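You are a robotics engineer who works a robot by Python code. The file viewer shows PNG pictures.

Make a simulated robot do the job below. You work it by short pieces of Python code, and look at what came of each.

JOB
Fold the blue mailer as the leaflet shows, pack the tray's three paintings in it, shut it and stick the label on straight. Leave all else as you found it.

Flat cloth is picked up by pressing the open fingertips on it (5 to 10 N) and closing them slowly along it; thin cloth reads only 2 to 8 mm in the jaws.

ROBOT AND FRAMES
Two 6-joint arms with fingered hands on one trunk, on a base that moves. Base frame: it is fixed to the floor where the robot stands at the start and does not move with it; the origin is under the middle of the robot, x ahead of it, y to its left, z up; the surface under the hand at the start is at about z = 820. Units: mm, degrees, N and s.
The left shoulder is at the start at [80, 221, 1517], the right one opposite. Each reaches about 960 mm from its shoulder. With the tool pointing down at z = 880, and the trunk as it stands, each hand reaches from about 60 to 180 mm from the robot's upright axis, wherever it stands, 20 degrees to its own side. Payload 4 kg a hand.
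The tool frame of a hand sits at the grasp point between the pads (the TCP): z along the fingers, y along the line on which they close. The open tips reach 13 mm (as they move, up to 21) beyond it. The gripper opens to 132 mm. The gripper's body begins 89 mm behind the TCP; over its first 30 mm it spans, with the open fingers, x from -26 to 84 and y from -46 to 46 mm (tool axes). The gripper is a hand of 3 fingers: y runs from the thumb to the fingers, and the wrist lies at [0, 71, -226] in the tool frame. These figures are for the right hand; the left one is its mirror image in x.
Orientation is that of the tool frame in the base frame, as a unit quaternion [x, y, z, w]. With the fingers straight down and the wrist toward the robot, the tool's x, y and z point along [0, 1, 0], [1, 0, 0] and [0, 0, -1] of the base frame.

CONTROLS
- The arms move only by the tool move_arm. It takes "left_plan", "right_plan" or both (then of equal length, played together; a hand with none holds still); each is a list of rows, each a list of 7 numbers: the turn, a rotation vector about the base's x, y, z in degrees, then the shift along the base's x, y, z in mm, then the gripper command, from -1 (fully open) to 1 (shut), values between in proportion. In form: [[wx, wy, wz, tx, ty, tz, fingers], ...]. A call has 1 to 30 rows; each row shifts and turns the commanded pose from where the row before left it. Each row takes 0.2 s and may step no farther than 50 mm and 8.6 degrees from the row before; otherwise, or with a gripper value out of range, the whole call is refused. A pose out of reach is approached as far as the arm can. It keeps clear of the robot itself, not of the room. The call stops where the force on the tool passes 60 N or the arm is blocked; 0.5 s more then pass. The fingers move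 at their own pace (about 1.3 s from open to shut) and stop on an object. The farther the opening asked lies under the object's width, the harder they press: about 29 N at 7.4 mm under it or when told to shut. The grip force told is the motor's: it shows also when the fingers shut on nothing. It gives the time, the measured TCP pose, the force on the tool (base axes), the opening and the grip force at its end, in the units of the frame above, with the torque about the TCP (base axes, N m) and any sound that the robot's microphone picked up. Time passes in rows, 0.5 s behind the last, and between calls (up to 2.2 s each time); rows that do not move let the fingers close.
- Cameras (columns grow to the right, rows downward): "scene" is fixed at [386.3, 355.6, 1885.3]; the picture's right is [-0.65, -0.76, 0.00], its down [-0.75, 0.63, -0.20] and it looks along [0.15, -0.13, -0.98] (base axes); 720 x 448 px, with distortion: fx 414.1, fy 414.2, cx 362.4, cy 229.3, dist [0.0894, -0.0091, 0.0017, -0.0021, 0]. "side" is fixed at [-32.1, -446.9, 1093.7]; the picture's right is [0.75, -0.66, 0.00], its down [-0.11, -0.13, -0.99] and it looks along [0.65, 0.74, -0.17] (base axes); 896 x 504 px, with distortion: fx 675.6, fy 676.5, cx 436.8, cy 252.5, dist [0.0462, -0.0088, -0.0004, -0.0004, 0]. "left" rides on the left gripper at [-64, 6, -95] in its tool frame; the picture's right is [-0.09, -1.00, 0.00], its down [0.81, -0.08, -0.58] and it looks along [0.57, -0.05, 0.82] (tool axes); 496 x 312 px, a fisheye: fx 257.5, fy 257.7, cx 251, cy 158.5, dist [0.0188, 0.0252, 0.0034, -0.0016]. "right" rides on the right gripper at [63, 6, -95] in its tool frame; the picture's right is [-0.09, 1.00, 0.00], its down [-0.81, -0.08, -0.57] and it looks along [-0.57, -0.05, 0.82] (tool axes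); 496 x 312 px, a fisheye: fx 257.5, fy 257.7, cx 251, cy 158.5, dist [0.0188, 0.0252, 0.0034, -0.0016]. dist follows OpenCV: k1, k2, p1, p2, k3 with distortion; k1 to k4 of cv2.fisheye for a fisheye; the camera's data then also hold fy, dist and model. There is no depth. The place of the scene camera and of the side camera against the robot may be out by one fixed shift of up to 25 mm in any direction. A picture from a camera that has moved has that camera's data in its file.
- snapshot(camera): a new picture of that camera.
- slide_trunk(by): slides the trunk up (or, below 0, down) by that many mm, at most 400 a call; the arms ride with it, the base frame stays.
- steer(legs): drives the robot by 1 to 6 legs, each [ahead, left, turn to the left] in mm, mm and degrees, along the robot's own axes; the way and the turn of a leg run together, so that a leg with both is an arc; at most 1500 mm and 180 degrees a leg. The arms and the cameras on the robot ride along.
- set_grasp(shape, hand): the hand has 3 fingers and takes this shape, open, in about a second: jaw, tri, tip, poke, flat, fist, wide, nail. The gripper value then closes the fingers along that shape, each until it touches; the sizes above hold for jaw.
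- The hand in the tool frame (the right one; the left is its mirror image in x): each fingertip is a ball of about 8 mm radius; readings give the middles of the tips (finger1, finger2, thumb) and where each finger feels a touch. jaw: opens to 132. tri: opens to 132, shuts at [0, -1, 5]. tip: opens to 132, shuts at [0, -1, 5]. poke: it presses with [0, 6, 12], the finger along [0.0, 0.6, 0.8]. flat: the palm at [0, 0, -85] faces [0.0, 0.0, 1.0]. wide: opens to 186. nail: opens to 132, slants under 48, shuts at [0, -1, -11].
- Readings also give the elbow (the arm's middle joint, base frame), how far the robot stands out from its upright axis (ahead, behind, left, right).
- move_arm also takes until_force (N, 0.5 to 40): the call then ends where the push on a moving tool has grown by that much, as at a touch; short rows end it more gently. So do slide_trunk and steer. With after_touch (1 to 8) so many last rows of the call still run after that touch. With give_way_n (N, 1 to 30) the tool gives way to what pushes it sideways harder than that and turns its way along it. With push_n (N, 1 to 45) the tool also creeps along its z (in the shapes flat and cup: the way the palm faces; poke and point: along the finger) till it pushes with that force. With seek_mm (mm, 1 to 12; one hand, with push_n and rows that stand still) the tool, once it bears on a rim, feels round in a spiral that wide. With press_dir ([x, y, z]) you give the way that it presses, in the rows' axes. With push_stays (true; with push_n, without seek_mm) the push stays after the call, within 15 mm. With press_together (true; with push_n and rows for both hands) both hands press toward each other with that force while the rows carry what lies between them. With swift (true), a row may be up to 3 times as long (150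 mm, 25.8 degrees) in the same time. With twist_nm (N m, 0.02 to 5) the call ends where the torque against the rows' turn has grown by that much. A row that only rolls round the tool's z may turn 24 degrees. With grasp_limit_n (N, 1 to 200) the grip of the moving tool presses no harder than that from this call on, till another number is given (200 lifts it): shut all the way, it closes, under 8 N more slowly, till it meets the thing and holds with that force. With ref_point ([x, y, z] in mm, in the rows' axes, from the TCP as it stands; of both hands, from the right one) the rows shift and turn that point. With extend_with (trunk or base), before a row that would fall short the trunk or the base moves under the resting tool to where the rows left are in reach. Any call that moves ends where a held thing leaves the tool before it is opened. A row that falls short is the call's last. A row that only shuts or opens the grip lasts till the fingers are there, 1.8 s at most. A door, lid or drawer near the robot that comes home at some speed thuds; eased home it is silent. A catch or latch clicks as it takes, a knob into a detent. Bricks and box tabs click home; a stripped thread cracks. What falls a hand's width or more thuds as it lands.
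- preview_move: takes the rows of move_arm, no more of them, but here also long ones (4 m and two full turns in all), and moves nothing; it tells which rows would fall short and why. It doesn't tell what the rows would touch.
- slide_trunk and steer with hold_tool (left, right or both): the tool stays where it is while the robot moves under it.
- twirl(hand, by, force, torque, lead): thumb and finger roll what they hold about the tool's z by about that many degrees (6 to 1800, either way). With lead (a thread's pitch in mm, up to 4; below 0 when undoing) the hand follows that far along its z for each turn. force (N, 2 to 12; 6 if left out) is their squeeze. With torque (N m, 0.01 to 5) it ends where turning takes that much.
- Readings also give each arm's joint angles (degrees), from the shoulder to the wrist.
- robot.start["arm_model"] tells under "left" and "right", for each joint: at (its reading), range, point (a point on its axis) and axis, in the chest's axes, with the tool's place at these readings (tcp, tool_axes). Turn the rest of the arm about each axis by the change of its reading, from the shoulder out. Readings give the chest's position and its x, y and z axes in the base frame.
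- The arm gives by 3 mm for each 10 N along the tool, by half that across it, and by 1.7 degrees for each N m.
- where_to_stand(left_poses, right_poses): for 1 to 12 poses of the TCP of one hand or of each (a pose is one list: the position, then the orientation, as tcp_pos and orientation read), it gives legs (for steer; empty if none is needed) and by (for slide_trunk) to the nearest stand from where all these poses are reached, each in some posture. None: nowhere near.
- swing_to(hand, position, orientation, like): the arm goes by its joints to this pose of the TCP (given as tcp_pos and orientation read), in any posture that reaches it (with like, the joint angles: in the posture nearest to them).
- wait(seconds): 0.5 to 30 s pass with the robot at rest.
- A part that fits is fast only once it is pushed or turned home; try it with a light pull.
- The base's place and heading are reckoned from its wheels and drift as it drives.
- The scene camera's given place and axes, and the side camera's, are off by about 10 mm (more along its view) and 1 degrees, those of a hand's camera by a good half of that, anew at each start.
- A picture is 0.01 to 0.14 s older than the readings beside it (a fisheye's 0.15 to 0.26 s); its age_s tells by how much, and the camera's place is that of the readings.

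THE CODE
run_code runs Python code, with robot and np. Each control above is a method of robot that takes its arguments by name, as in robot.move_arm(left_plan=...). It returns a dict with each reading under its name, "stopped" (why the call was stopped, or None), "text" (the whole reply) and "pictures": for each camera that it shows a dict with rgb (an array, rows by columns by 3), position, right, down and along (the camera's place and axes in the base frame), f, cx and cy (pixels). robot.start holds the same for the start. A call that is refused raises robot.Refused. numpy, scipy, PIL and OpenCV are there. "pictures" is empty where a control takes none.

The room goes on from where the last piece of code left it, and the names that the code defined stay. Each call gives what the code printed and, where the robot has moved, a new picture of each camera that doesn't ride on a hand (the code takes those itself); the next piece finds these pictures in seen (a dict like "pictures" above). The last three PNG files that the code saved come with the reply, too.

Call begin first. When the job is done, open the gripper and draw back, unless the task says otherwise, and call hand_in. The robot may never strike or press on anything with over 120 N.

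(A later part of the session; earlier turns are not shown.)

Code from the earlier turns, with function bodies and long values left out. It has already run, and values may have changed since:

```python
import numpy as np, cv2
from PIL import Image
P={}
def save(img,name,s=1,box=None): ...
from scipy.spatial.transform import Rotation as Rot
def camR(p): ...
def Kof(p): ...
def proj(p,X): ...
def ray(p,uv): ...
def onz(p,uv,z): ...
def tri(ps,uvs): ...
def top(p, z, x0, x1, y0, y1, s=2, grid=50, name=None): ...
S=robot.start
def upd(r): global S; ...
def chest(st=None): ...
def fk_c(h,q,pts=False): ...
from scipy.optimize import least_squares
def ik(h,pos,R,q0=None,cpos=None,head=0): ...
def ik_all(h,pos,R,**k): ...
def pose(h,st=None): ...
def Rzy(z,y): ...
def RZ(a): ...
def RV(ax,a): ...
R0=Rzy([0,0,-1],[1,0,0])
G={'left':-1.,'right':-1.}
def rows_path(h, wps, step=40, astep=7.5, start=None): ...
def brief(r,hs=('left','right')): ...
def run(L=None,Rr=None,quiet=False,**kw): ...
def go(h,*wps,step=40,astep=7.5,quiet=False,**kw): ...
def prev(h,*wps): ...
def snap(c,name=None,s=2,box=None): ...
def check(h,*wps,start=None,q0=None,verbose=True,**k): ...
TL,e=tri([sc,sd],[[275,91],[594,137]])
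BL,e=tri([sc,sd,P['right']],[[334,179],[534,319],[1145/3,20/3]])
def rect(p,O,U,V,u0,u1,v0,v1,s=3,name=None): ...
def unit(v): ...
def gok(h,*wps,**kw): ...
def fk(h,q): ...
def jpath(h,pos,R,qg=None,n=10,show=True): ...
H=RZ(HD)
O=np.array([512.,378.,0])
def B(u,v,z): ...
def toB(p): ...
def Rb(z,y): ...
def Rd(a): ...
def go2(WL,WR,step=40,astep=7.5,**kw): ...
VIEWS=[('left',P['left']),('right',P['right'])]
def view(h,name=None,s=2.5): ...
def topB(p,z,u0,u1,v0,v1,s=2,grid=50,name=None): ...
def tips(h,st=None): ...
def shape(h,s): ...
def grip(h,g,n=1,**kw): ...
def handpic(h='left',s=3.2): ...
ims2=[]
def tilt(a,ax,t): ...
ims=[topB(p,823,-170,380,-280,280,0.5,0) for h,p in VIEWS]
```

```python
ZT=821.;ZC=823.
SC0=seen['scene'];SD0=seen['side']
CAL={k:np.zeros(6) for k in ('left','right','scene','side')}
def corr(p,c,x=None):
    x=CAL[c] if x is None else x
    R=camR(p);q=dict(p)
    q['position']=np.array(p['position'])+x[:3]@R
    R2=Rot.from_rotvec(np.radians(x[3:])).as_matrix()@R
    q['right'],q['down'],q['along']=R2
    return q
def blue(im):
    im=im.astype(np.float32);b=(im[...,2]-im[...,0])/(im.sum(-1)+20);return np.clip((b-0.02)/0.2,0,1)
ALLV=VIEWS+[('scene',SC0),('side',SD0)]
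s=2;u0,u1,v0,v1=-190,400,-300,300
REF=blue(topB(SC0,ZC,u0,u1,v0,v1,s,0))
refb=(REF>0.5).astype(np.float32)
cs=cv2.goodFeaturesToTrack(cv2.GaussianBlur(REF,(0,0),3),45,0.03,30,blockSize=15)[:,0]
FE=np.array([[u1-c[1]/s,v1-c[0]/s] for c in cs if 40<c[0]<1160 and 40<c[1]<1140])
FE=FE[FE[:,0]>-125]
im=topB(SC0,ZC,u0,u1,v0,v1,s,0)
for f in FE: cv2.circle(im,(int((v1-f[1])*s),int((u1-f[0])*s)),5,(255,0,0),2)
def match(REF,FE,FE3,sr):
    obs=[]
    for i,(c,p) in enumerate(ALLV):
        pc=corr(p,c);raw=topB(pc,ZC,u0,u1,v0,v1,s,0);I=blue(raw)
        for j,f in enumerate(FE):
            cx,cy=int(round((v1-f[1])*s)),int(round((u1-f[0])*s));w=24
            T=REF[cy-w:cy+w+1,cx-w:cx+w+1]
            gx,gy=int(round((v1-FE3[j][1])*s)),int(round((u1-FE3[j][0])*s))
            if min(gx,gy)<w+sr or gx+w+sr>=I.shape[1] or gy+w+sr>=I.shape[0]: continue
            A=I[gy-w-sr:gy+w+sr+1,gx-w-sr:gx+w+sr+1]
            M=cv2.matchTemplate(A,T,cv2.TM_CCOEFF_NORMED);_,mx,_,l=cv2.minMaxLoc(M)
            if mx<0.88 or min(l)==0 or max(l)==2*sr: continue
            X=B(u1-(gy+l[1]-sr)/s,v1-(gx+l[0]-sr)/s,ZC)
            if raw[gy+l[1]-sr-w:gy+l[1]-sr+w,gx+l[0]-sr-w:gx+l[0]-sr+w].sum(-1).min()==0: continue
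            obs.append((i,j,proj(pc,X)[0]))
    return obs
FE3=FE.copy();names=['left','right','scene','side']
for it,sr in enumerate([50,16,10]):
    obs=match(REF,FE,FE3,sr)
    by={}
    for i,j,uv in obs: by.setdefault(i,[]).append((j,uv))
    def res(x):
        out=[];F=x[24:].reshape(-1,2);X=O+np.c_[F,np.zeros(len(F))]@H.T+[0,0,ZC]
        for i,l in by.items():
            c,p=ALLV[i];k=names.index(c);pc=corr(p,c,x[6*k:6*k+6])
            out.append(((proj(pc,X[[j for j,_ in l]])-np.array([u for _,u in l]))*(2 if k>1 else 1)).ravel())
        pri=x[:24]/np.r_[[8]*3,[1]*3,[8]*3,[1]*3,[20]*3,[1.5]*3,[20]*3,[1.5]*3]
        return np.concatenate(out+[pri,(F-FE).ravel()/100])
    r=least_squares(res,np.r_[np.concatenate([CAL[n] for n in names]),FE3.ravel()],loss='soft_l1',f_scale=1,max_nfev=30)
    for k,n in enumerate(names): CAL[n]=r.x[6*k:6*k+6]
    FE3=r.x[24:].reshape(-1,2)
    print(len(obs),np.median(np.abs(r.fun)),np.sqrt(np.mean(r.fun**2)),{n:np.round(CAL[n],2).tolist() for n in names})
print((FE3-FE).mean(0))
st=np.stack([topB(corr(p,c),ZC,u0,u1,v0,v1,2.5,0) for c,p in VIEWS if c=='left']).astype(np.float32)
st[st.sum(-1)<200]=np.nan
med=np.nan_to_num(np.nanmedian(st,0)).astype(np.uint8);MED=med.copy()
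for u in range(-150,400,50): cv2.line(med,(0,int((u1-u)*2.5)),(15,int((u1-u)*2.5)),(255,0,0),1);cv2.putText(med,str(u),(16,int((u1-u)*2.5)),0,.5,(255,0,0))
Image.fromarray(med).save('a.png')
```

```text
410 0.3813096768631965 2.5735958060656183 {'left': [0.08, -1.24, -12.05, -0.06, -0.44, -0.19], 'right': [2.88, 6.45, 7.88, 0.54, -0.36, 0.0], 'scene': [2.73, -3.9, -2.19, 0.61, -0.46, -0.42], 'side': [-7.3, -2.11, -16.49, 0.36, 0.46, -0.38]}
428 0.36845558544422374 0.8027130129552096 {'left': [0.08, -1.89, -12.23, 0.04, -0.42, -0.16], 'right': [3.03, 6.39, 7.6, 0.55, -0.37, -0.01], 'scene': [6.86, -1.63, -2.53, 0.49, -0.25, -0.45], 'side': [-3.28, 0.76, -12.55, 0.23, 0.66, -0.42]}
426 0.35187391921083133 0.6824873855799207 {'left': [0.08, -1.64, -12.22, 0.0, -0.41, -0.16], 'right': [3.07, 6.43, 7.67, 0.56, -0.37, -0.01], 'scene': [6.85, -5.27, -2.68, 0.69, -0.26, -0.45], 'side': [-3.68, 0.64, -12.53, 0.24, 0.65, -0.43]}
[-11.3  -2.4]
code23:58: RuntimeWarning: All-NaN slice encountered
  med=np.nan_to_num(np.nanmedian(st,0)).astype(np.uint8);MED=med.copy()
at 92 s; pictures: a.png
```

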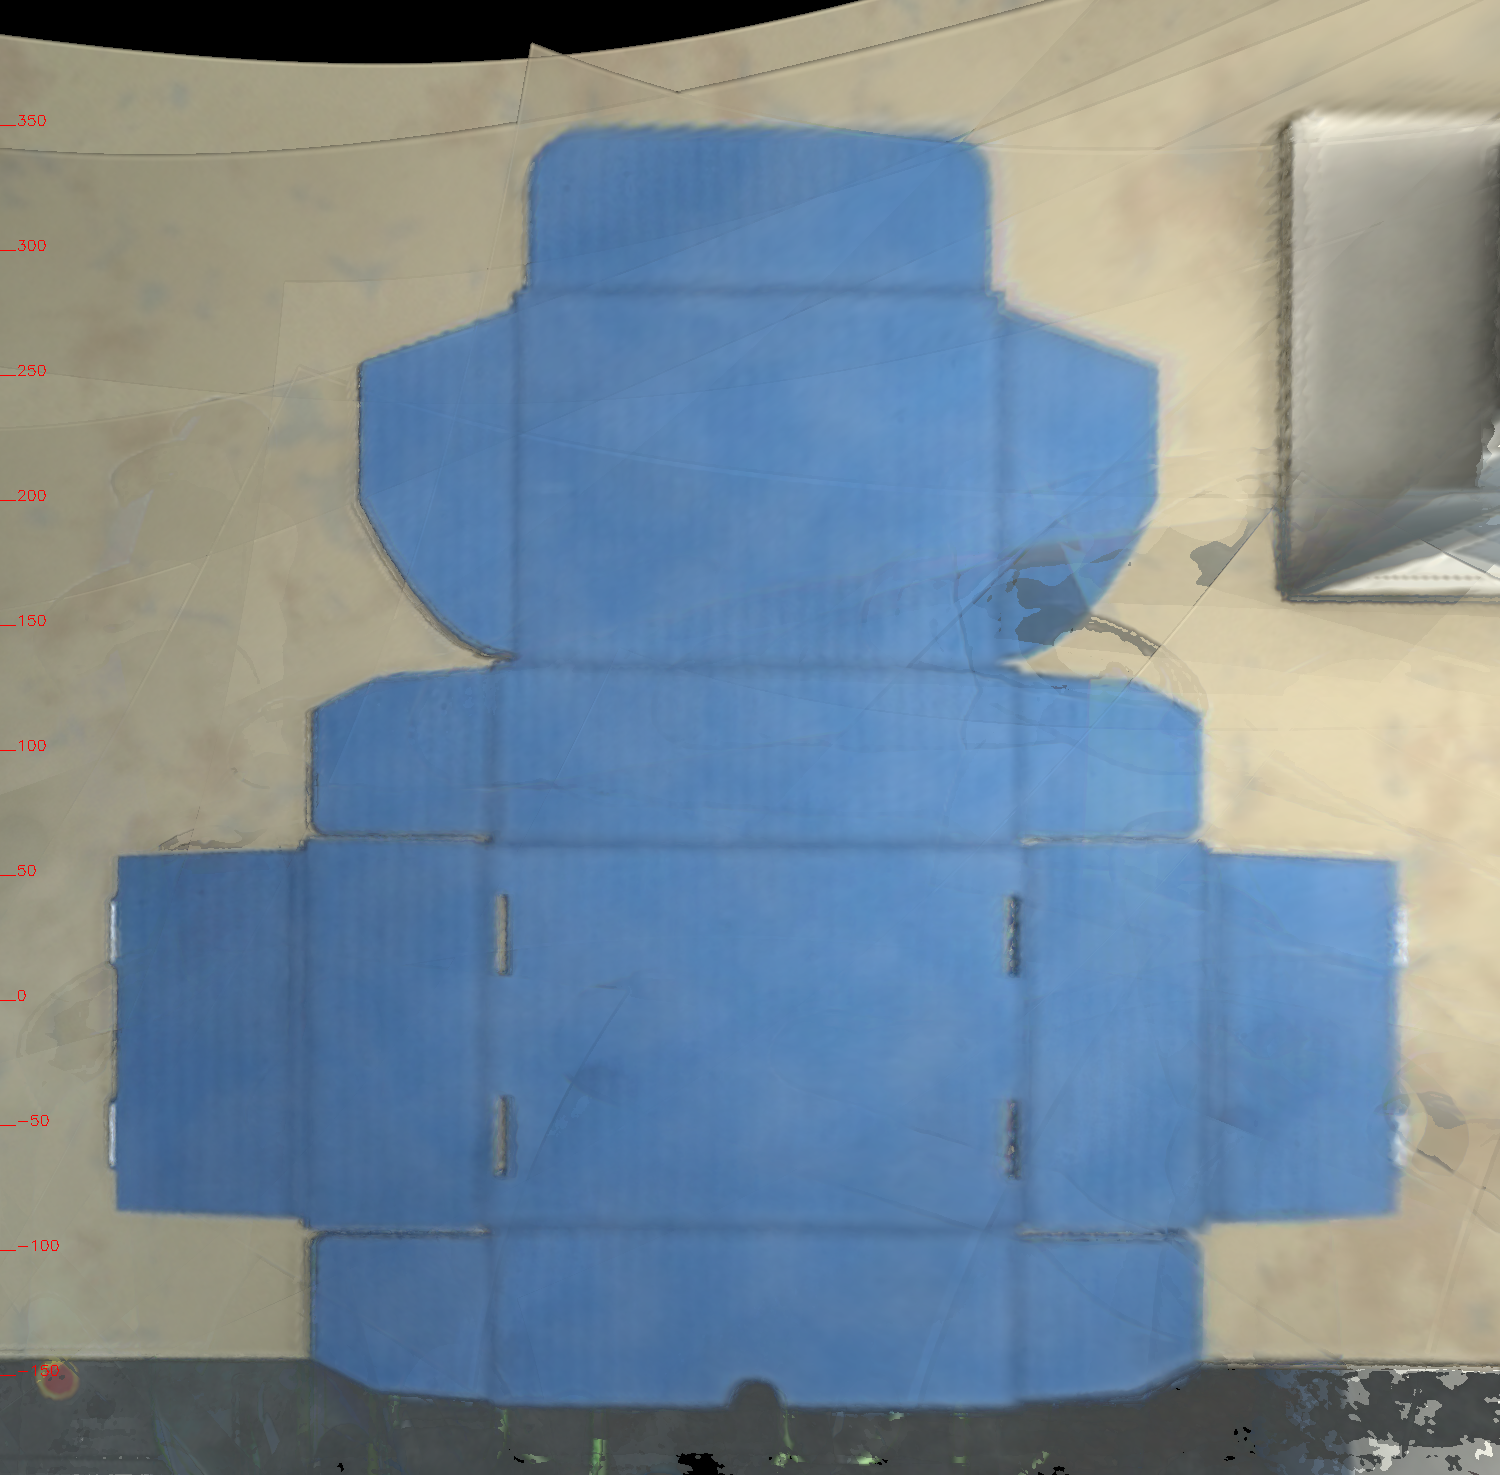

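```python
O=B(-14.8,-2.6,0);HD=4.85;H=RZ(HD)
def snap(c,name=None,s=2,box=None):
    p=corr(robot.snapshot(camera=c)['pictures'][c],c);P[c]=p
    if name: save(p,name,s,box)
    return p
ZH=822.
# panels in flat coords: name:(parent,hinge point,hinge axis,polygon)
PAN={'base':(None,None,None,[(-76,-108.5),(76,-108.5),(76,108.5),(-76,108.5)]),
 'F':('base',(-76,0),(0,1),[(-76,-105.8),(-147.6,-105.8),(-147.6,105.8),(-76,105.8)]),
 'K':('base',(76,0),(0,-1),[(76,-105.8),(149,-105.8),(149,105.8),(76,105.8)]),
 'lid':('K',(149,0),(0,-1),[(149,-96.6),(298.4,-96.6),(298.4,96.6),(149,96.6)]),
 'T':('lid',(298.4,0),(0,-1),[(298.4,-91.6),(347,-91.6),(359,-86),(363.5,-74),(363.5,74),(359,86),(347,91.6),(298.4,91.6)])}
for n,s_ in (('L',1),('R',-1)):
    m=lambda l:[(a,b*s_) for a,b in l]
    PAN['eF'+n]=('F',(0,105.8*s_),(s_,0),m([(-79,105.8),(-79,174),(-82,177),(-129,177),(-141,154),(-145,105.8)]))
    PAN['eK'+n]=('K',(0,105.8*s_),(s_,0),m([(80,105.8),(80,174),(83,177),(130,177),(142,154),(146,105.8)]))
    PAN['S'+n]=('base',(0,108.5*s_),(s_,0),m([(-77,108.5),(-77,180.5),(77,180.5),(77,108.5)]))
    PAN['M'+n]=('S'+n,(0,180.5*s_),(s_,0),m([(-74,180.5),(-74,187.3),(74,187.3),(74,180.5)]))
    PAN['I'+n]=('M'+n,(0,187.3*s_),(s_,0),m([(-73.5,187.3),(-70.7,256),(70.7,256),(73.5,187.3)]))
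    PAN['W'+n]=('lid',(0,96.6*s_),(s_,0),m([(151,96.6),(153,108),(163,123),(187,143),(216,158.6),(269,158.6),(292,96.6)]))
ANG={k:0. for k in PAN if k!='base'};BOX=np.zeros(3) # u,v,yaw in B
def frames(ang=None,box=None):
    a=dict(ANG);a.update(ang or {});box=BOX if box is None else box
    Fr={'base':(H@RZ(box[2]),B(box[0],box[1],ZH))}
    def get(n):
        if n in Fr: return Fr[n]
        par,hp,ax,_=PAN[n];R,t=get(par);Ri=RV([*ax,0],a[n]);hp=np.array([*hp,0.])
        Fr[n]=(R@Ri,t+R@(hp-Ri@hp));return Fr[n]
    for n in PAN: get(n)
    return Fr
def pt(n,u,v,w=0,ang=None,box=None):
    R,t=frames(ang,box)[n];return t+R@np.array([u,v,w],float)
def overlay(p,s=2,ang=None,box=None,crop=None,only=None,name=None,alpha=0.6):
    im=cv2.resize(p['rgb'],None,fx=s,fy=s,interpolation=cv2.INTER_CUBIC);ov=im.copy();Fr=frames(ang,box)
    for n,(par,hp,ax,poly) in PAN.items():
        if only is not None and n not in only: continue
        R,t=Fr[n];Pl=np.array([[*q,0] for q in poly],float);Pl=np.vstack([Pl,Pl[:1]])
        X=np.vstack([np.linspace(Pl[i],Pl[i+1],8) for i in range(len(Pl)-1)])@R.T+t
        uv=proj(p,X);ok=uv[:,0]>-900;uv=((uv+.5)*s-.5)
        for i in range(len(uv)-1):
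            if ok[i] and ok[i+1]: cv2.line(ov,tuple(np.round(uv[i]*8).astype(int)),tuple(np.round(uv[i+1]*8).astype(int)),(255,220,0),1,cv2.LINE_AA,3)
    im=cv2.addWeighted(im,1-alpha,ov,alpha,0)
    if crop: im=im[int(crop[1]*s):int(crop[3]*s),int(crop[0]*s):int(crop[2]*s)]
    if name: Image.fromarray(im).save(name)
    return im
def two(base,tip,l1,l2,sg):
    d=tip-base;D=min(np.linalg.norm(d),l1+l2-1e-3);e=d/np.linalg.norm(d);a=(l1*l1-l2*l2+D*D)/(2*D);hh=np.sqrt(max(0,l1*l1-a*a))
    return base+a*e+sg*hh*np.array([e[1],-e[0]])
def hand_sph(h,ft):
    # ft: (finger y,z),(thumb y,z) -> spheres in tool frame
    sx=1 if h=='right' else -1;out=[]
    def seg(a,b,r,tag):
        a=np.array(a,float);b=np.array(b,float);n=max(2,int(np.linalg.norm(b-a)/6)+1)
        for q in np.linspace(a,b,n): out.append((q,r,tag))
    f=np.array(ft[0],float);t=np.array(ft[1],float)
    fb=np.array([34,-88.]);k=two(fb,f,50,53,1);d=unit(f-k);k2=k+d*32+np.array([d[1],-d[0]])*(3 if f[1]>0 else 6)
    for x in (-12,12):
        seg([x,*fb],[x,*k],10,'f1');seg([x,*k],[x,*k2],9,'f2');seg([x,*k2],[x,*f],8,'f3')
    tb=np.array([-30,-88.]);k=two(tb,t,50,54,-1)
    seg([0,*tb],[0,*k],10.5,'t1');seg([0,*k],[0,*((k+t)/2)],9.5,'t2');seg([0,*((k+t)/2)],[0,*t],8,'t3')
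    for y in (-18,0,18): out.append((np.array([0,y,-116.]),29,'body'))
    seg([0,8,-140],[0,28,-172],31,'body');seg([0,28,-175],[0,71,-226],42,'wrist')
    seg([30*sx,6,-112],[66*sx,6,-108],12,'cam');out.append((np.array([67*sx,6,-101.]),21,'cam'));out.append((np.array([-32*sx,0,-128.]),18,'body'))
    return np.array([o[0] for o in out]),np.array([o[1] for o in out],float),[o[2] for o in out]
def ft_of(shape,g):
    w=(1-g)/2*132
    if shape=='flat': return ((13,13.5),(-21.5+30,1.6))
    z=-11 if (shape=='nail' and w<48) else 4.5
    return ((w/2+8,z),(-w/2-9,z-1))
def pdist(X,n,Fr):
    R,t=Fr[n];Y=(X-t)@R;poly=np.array(PAN[n][3],float);q=Y[:,:2]
    a=poly;b=np.roll(poly,-1,0);d=b-a
    tt=np.clip(((q[:,None]-a)*d).sum(-1)/(d*d).sum(-1),0,1);de=np.linalg.norm(q[:,None]-(a+tt[...,None]*d),axis=-1).min(1)
    cr=d[:,0]*(q[:,None,1]-a[:,1])-d[:,1]*(q[:,None,0]-a[:,0]);ins=(cr>=0).all(1)|(cr<=0).all(1)
    return np.hypot(np.where(ins,0,de),Y[:,2])-1
def clear(h,p,R,ft,ang=None,box=None,thr=6,other=None):
    C,r,tag=hand_sph(h,ft);X=p+C@R.T;Fr=frames(ang,box);out={}
    def add(n,d):
        for i in np.where(d<thr)[0]:
            k=n+':'+tag[i];out[k]=round(float(min(out.get(k,99),d[i])),0)
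    for n in PAN: add(n,pdist(X,n,Fr)-r)
    Y=toB(X);add('table',np.hypot(np.maximum(0,-129-Y[:,0]),np.maximum(Y[:,2]-ZT,0))-r)
    # leaflet: wedge
    dl=np.maximum(np.maximum(Y[:,1]+205,(175-Y[:,0])*0.86+(Y[:,2]-ZT)*0.5),Y[:,2]-1095)-r;add('leaflet',dl)
    if other:
        C2,r2,t2=hand_sph(other[0],other[3]);X2=other[1]+C2@other[2].T
        D=np.linalg.norm(X[:,None]-X2[None],axis=-1)-r[:,None]-r2[None];add('OTHER',D.min(1)-10)
    return out
overlay(corr(SC0,'scene'),3,crop=(180,140,440,400),name='a.png');overlay(corr(SD0,'side'),3.5,crop=(180,220,580,400),name='b.png')
print(toB(BL),toB(TL))
```

```text
[ 187.4 -211.5  822.1] [ 344.4 -211.1 1087.7]
at 92 s; pictures: a.png, b.png
```

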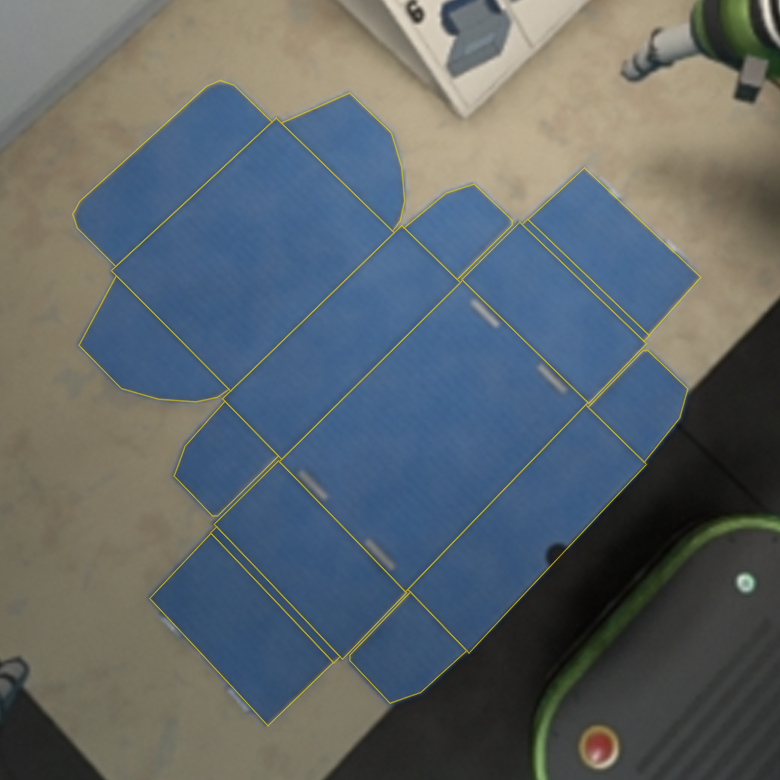

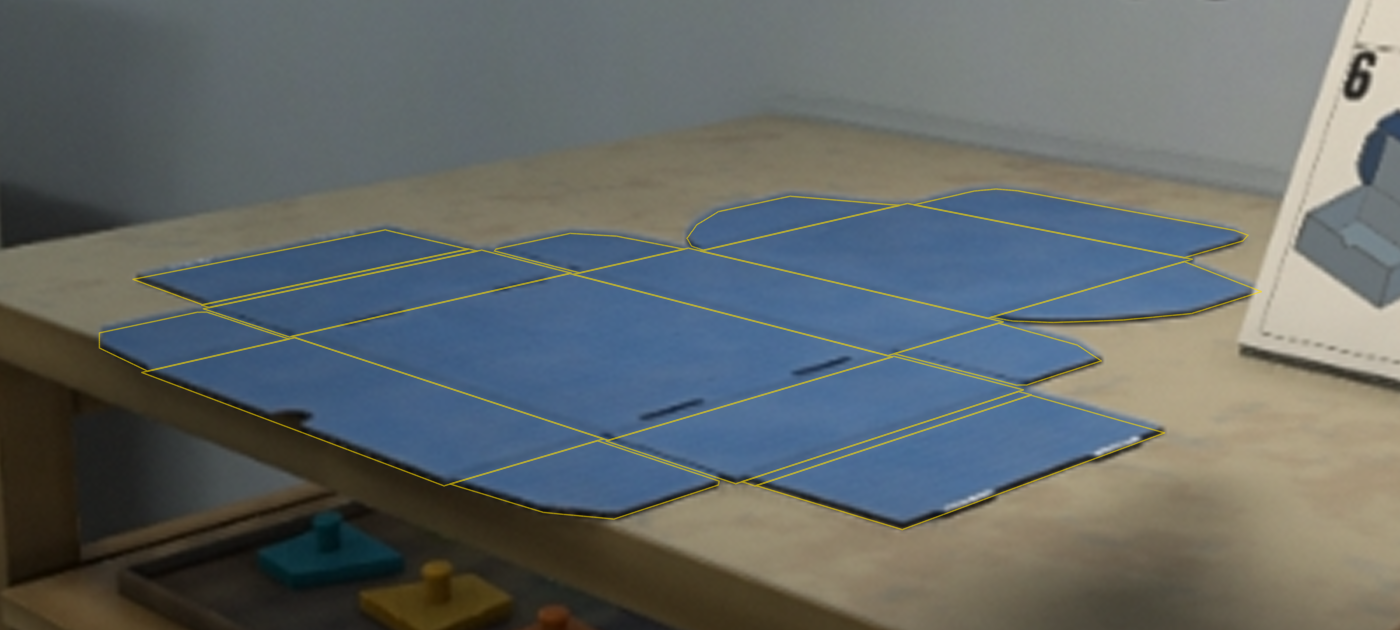

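```python
def tcp_for(tip,R,off): return np.array(tip,float)-R@np.array(off,float)
RF=tilt(90,[0,1,0],-52)
gF=-0.3;offF=[0,0,4.5]
def arcF(th,r,v=0,w=-9): return pt('F',-76-r,v,w,{'F':th})
WF=[(tcp_for(B(-175,0,870),RF,offF),RF,gF),(tcp_for(B(-175,0,806),RF,offF),RF,gF),(tcp_for(B(-141,0,806),RF,offF),RF,gF)]
WF2=[(tcp_for(B(-141,0,825),RF,offF),RF,gF)]+[(tcp_for(arcF(th,r),RF,offF),RF,gF) for th,r in [(20,60),(30,57),(40,55),(50,55),(60,55),(70,55),(80,55),(90,55)]]
check('left',(B(-100,200,950),tilt(110,[0,1,0],-30)),*WF,*WF2)
RH=Rd(-90);pH=B(15,-30,ZC+12.5)
check('right',(B(15,-30,900),Rd(-110)),(pH,RH))
for w in WF: print(clear('left',w[0],w[1],ft_of('jaw',gF)))
for th in (20,60,90,120): print(th,clear('left',tcp_for(arcF(th,55),RF,offF),RF,ft_of('jaw',gF),{'F':th},other=('right',pH,RH,ft_of('jaw',.5))),clear('right',pH,RH,ft_of('jaw',.5),{'F':th}))
```

```text
left maxerr 22.2 at 12/23 min [-64. -37.  85. -52. -84.  69.] max [ 22.  -5. 121.  53.  -4. 172.] end [-44. -22.  96.  12. -12. 104.] jump 60.0
right maxerr 0.0 at 2/11 min [-17.  -1.  68.  30. -86.  96.] max [ 17.  12. 112.  40. -70. 133.] end [-16.  12.  68.  40. -72.  96.] jump 13.0
{}
{}
{'F:f2': -4.0, 'F:f3': -7.0, 'F:t2': 5.0, 'F:t3': -0.0, 'table:f3': -3.0, 'table:t3': 5.0}
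20 {'F:f2': -1.0, 'F:f3': -7.0, 'F:t2': -1.0, 'F:t3': -5.0, 'table:f3': 1.0, 'table:t3': 4.0} {'base:f3': 0.0, 'base:t3': 1.0, 'table:f3': 2.0, 'table:t3': 3.0}
60 {'F:f2': -2.0, 'F:f3': -9.0, 'F:t3': 0.0} {'base:f3': 0.0, 'base:t3': 1.0, 'table:f3': 2.0, 'table:t3': 3.0}
90 {'F:f3': -7.0, 'F:t3': 1.0} {'base:f3': 0.0, 'base:t3': 1.0, 'table:f3': 2.0, 'table:t3': 3.0}
120 {'F:f3': -2.0, 'F:t3': 1.0} {'base:f3': 0.0, 'base:t3': 1.0, 'table:f3': 2.0, 'table:t3': 3.0}
at 92 s; pictures: none, as the robot has not moved
```

```python
def Rs(yaw,pitch,roll=0): return H@RZ(yaw)@RV([0,1,0],-(90-pitch))@R0@RZ(roll)
TH=np.array([0,-75,4.])
def th_pose(tip,R,g=-1.): return (tcp_for(tip,R,[0,-(1-g)*33-9,4]),R,g)
RF=Rs(-15,22)
WF=[th_pose(B(-175,45,900),RF),th_pose(B(-175,45,803),RF),th_pose(B(-141,45,803),RF)]
WF2=[th_pose(B(-141,45,825),RF)]+[th_pose(arcF(th,r,45),RF) for th,r in [(20,60),(30,57),(40,55),(50,55),(60,55),(70,55),(80,55),(90,55)]]
print([np.round(q) for q in ik_all('left',*WF[0][:2])])
WL=jpath('left',*WF[0][:2])
check('left',*WL,*WF,*WF2)
pH=B(15,-60,ZC+12.5)
for w in WF: print(clear('left',w[0],w[1],ft_of('jaw',-1)))
for th in (20,60,90,120): print(th,clear('left',*th_pose(arcF(th,55,45),RF)[:2],ft_of('jaw',-1),{'F':th},other=('right',pH,RH,ft_of('jaw',.5))),clear('right',pH,RH,ft_of('jaw',.5),{'F':th}))
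```

```text
[array([-56., -34.,   0., 121., -19., -65.,  46.]), array([ -56.,  -34.,    0.,  121.,  161.,   65., -134.])]
left [-56. -34.   0. 121. -19. -65.  46.] [[465, 668, 998], [460, 637, 981], [454, 607, 969], [446, 578, 961], [437, 549, 957], [426, 520, 957], [412, 490, 959], [394, 459, 963], [371, 428, 967], [343, 400, 971]]
left maxerr 0.0 at 1/34 min [-56. -34. 100. -23. -87.  24.] max [ 19.   1. 121.  29. -50. 129.] end [-36. -24. 111. -11. -61.  24.] jump 11.0
{}
{}
{'F:t2': 4.0, 'F:t3': 2.0, 'table:t3': 4.0}
20 {'F:t2': -1.0, 'F:t3': -5.0, 'table:t3': 4.0} {'base:f3': 0.0, 'base:t3': 1.0, 'table:f3': 2.0, 'table:t3': 3.0}
60 {'F:t3': 0.0} {'base:f3': 0.0, 'base:t3': 1.0, 'table:f3': 2.0, 'table:t3': 3.0}
90 {'F:t3': 0.0} {'base:f3': 0.0, 'base:t3': 1.0, 'table:f3': 2.0, 'table:t3': 3.0}
120 {'F:t3': 0.0} {'base:f3': 0.0, 'base:t3': 1.0, 'table:f3': 2.0, 'table:t3': 3.0}
at 92 s; pictures: none, as the robot has not moved
```

```python
def press(h,n=8,rows=6,**kw):
    rw=[[0]*6+[G[h]]]*rows
    return run(rw if h=='left' else None,rw if h=='right' else None,push_n=n,push_stays=True,**kw)
gok('right',(B(15,-60,900),Rd(-110),.5),(B(15,-60,842),RH,.5))
upd(robot.wait(seconds=1))
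press('right',8);print(toB(tips('right')))
gok('left',*WL,*WF[:2]);print(toB(tips('left')),S['right_force'])
overlay(snap('left'),2.5,name='l.png');overlay(snap('side'),3,crop=(130,160,580,420),name='b.png');
```

```text
right p [518.6 315.2 842.2] z [-0.0, 0.0, -1.0] y [0.08, -1.0, -0.0] F [0.4, 0.3, 0.1] w 32.2 gf 0.1 q [-12, 11, 0, 71, 41, -76, 94]
   right joints allow a turn about the tool's z of [60.0, -280.0]
right p [518.7 315.  837.3] z [0.0, 0.0, -1.0] y [0.08, -1.0, 0.0] F [-1.8, -2.0, 8.5] w 33.9 gf 0.0 q [-12, 11, 0, 69, 41, -75, 93]
   left_mean force [-0.03, 0.15, 0.03]
   right_mean force [-0.86, -1.19, 5.84]
   right_still pressing with 8
   right_touch [[11.0, 24.2, 13.1], [-11.8, 24.2, 14.2], [-0.8, -26.9, 14.5]]
   right joints allow a turn about the tool's z of [60.0, -280.0]
[[ 28.1 -85.5 832.1]
 [  3.7 -85.4 832.3]
 [ 16.9 -36.3 833.3]]
left p [342.6 398.7 873.3] z [0.91, -0.16, -0.38] y [0.37, -0.07, 0.93] F [-0.4, -0.4, 0.9] w 131.3 gf 0.1 q [-56, -29, 0, 100, -23, -52, 53]
   right_still pressing with 8
   right_touch [[10.2, 24.4, 14.7], [-13.3, 23.9, 15.3], [-2.2, -28.6, 15.1]]
   left joints allow a turn about the tool's z of [220.0, -50.0]
[[-123.8   17.1  940.1]
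 [-117.7   40.1  940.2]
 [-175.7   44.1  802.6]] [-1.3, -0.6, 10.0]
at 106 s; pictures: scene, side, l.png, b.png
```

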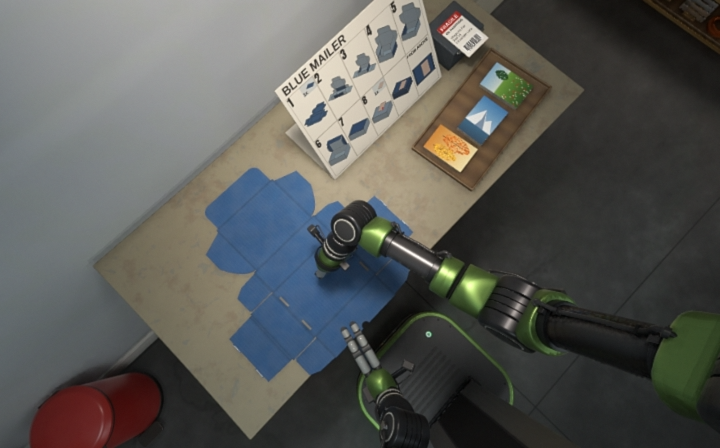

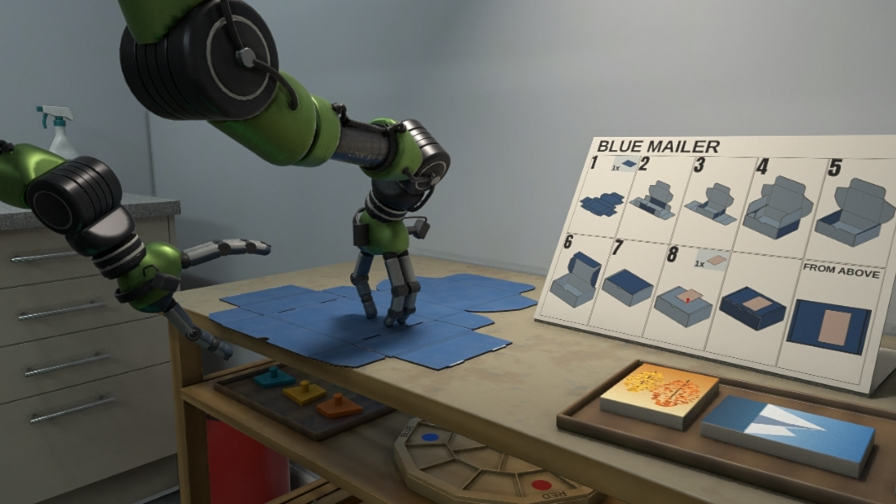

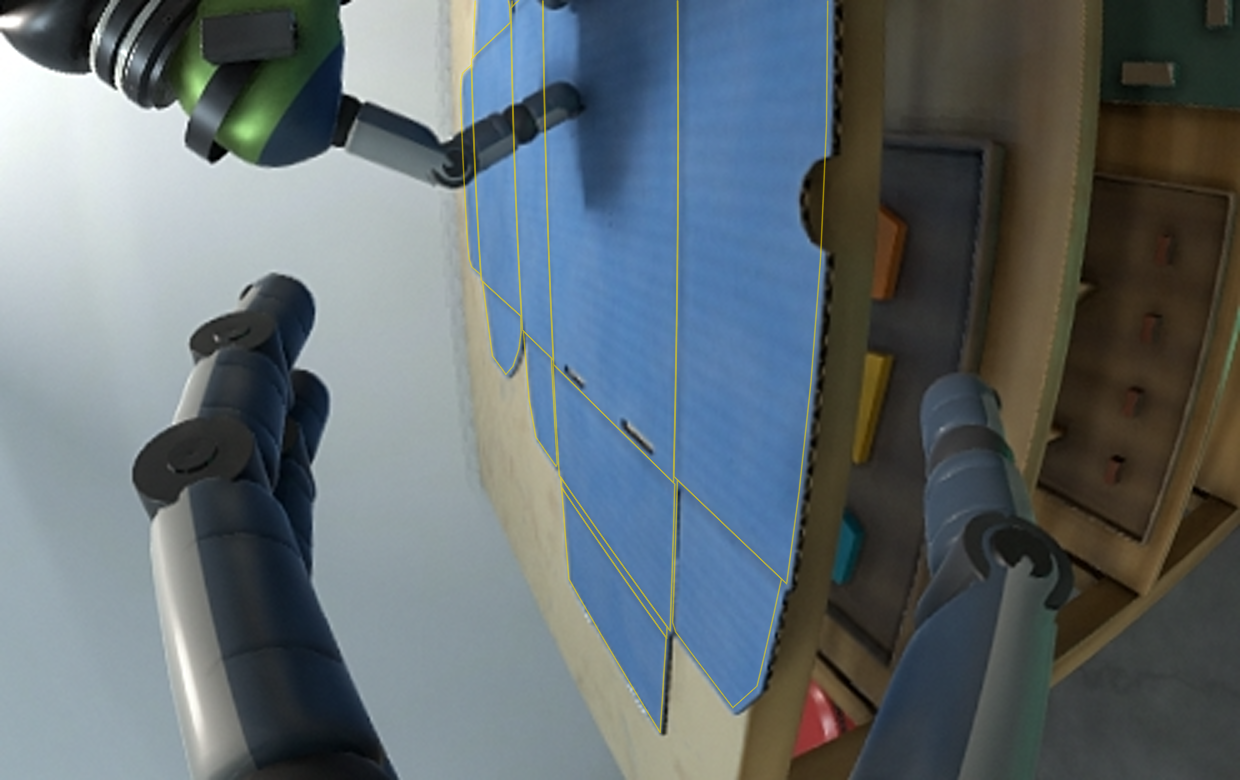

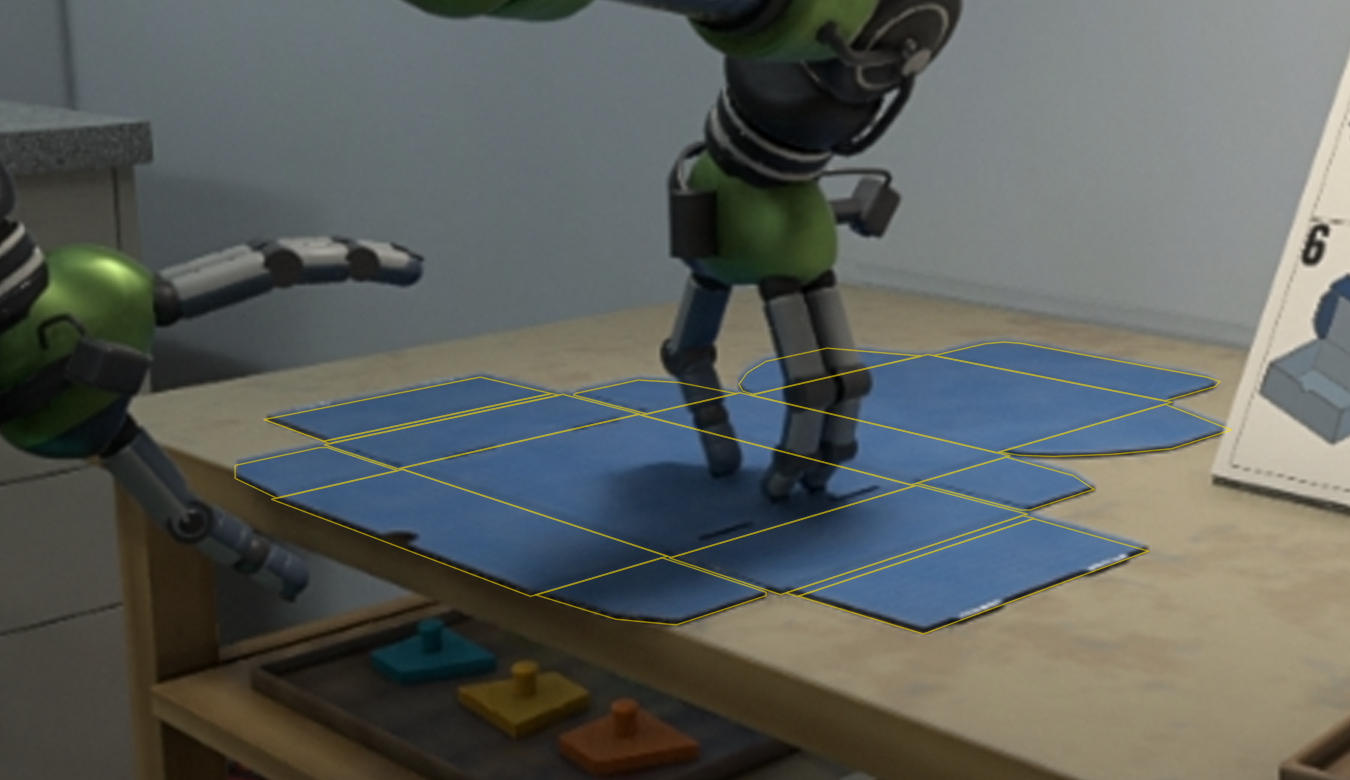

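```python
def meanF(h,t=1.0):
    r=upd(robot.wait(seconds=t));f=np.array(r.get(h+'_mean force',r[h+'_force']));return f@H
print('free',meanF('left'))
gok('left',WF[2],step=6,quiet=True,until_force=5);print(S['stopped'],toB(tips('left'))[2])
gok('left',*WF2[:4],step=8,quiet=True);print(meanF('left'),S.get('left_touch'))
overlay(snap('side'),3,{'F':40},crop=(130,160,580,420),name='a.png')
gok('left',*WF2[4:],step=8,quiet=True);print(meanF('left'),S.get('left_touch'))
overlay(snap('left'),2.5,{'F':90},name='l.png');overlay(snap('side'),3,{'F':90},crop=(130,160,580,420),name='b.png');
```

```text
free [-0.   0.1  0.1]
None [-142.5   44.   802.5]
[-3.2  1.3 -2.3] [None, None, [0.9, -63.4, -3.6]]
[-3.3  1.9 -2.5] [None, None, [0.6, -72.2, 9.1]]
at 116 s; pictures: scene, side, a.png, l.png, b.png
```

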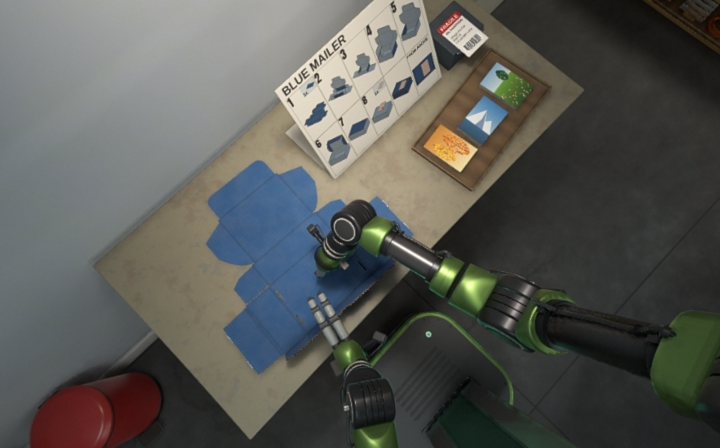

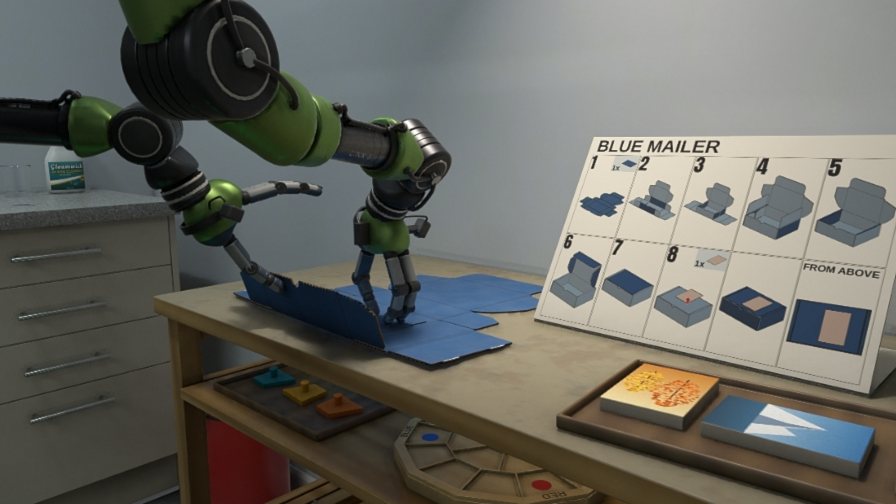

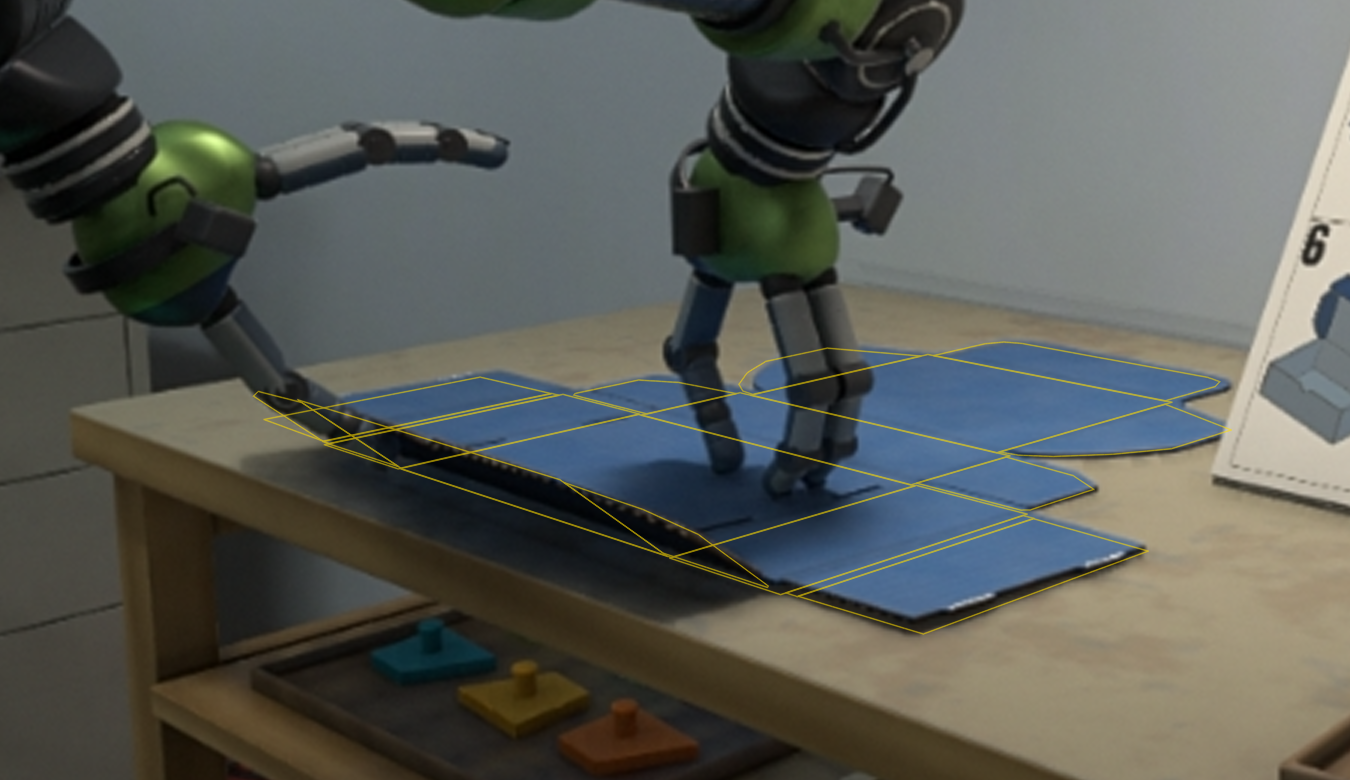

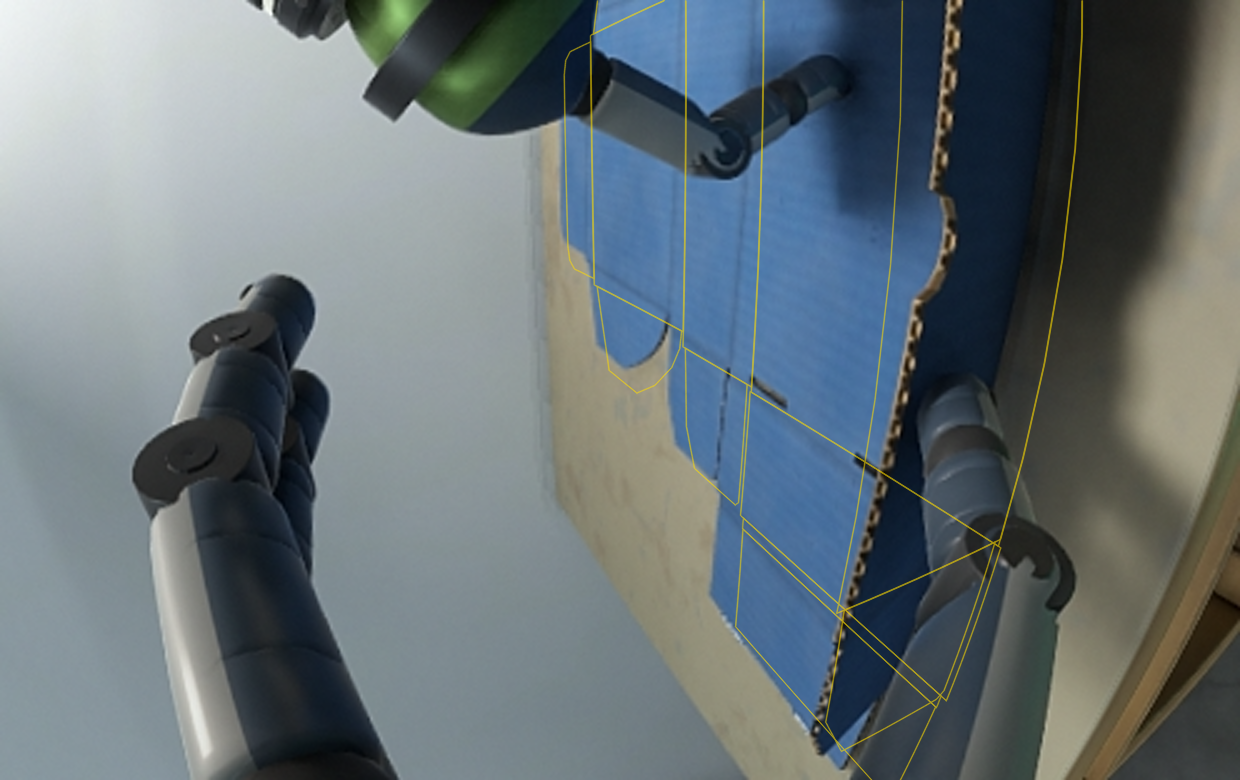

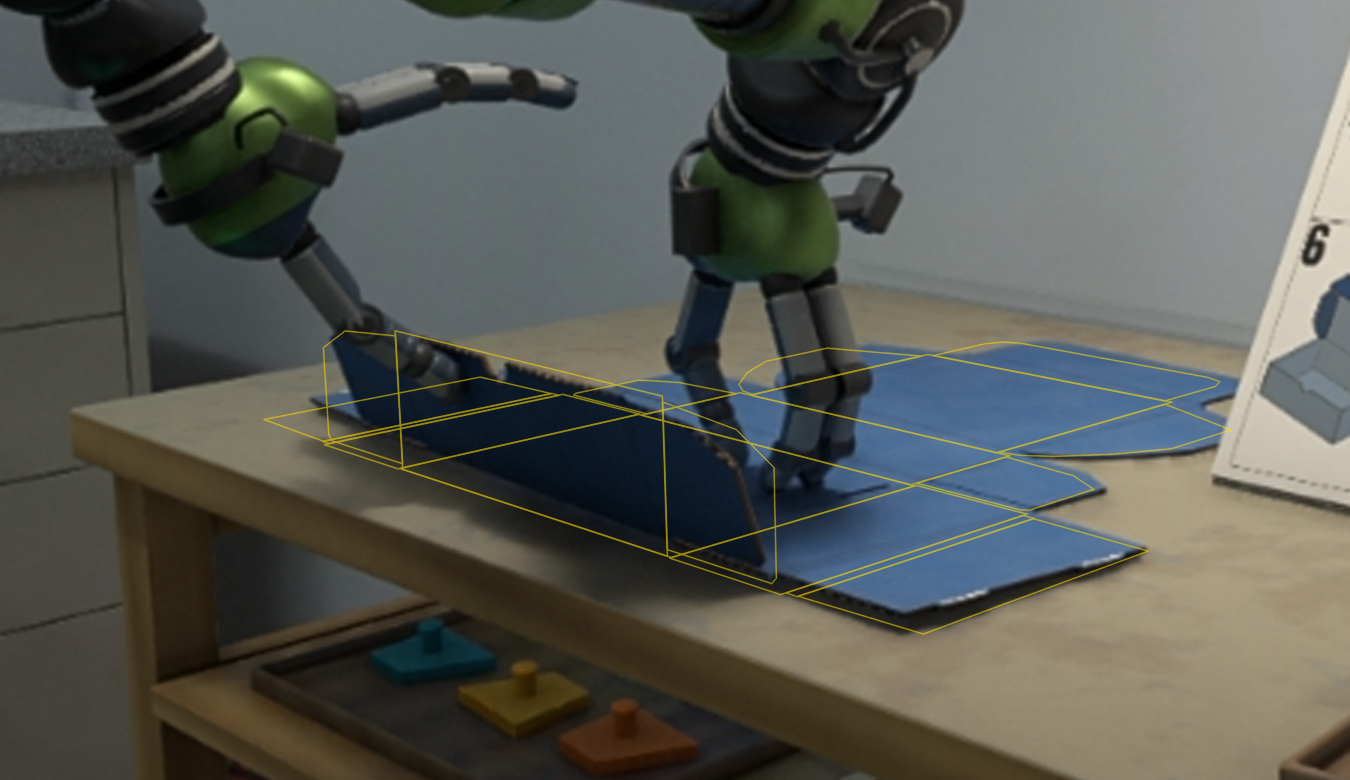

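```python
gok('left',th_pose(B(-120,45,875),RF),th_pose(B(-175,45,875),RF),step=10,quiet=True);print(meanF('left'))
overlay(snap('left'),2.5,{'F':45},name='l.png');overlay(snap('side'),3,{'F':45},crop=(130,160,580,420),name='b.png');topB(snap('scene'),ZC,-170,400,-300,300,1.6,50,'a.png');
```

```text
[ 0.2 -0.1 -0.1]
at 120 s; pictures: scene, side, l.png, b.png, a.png
```

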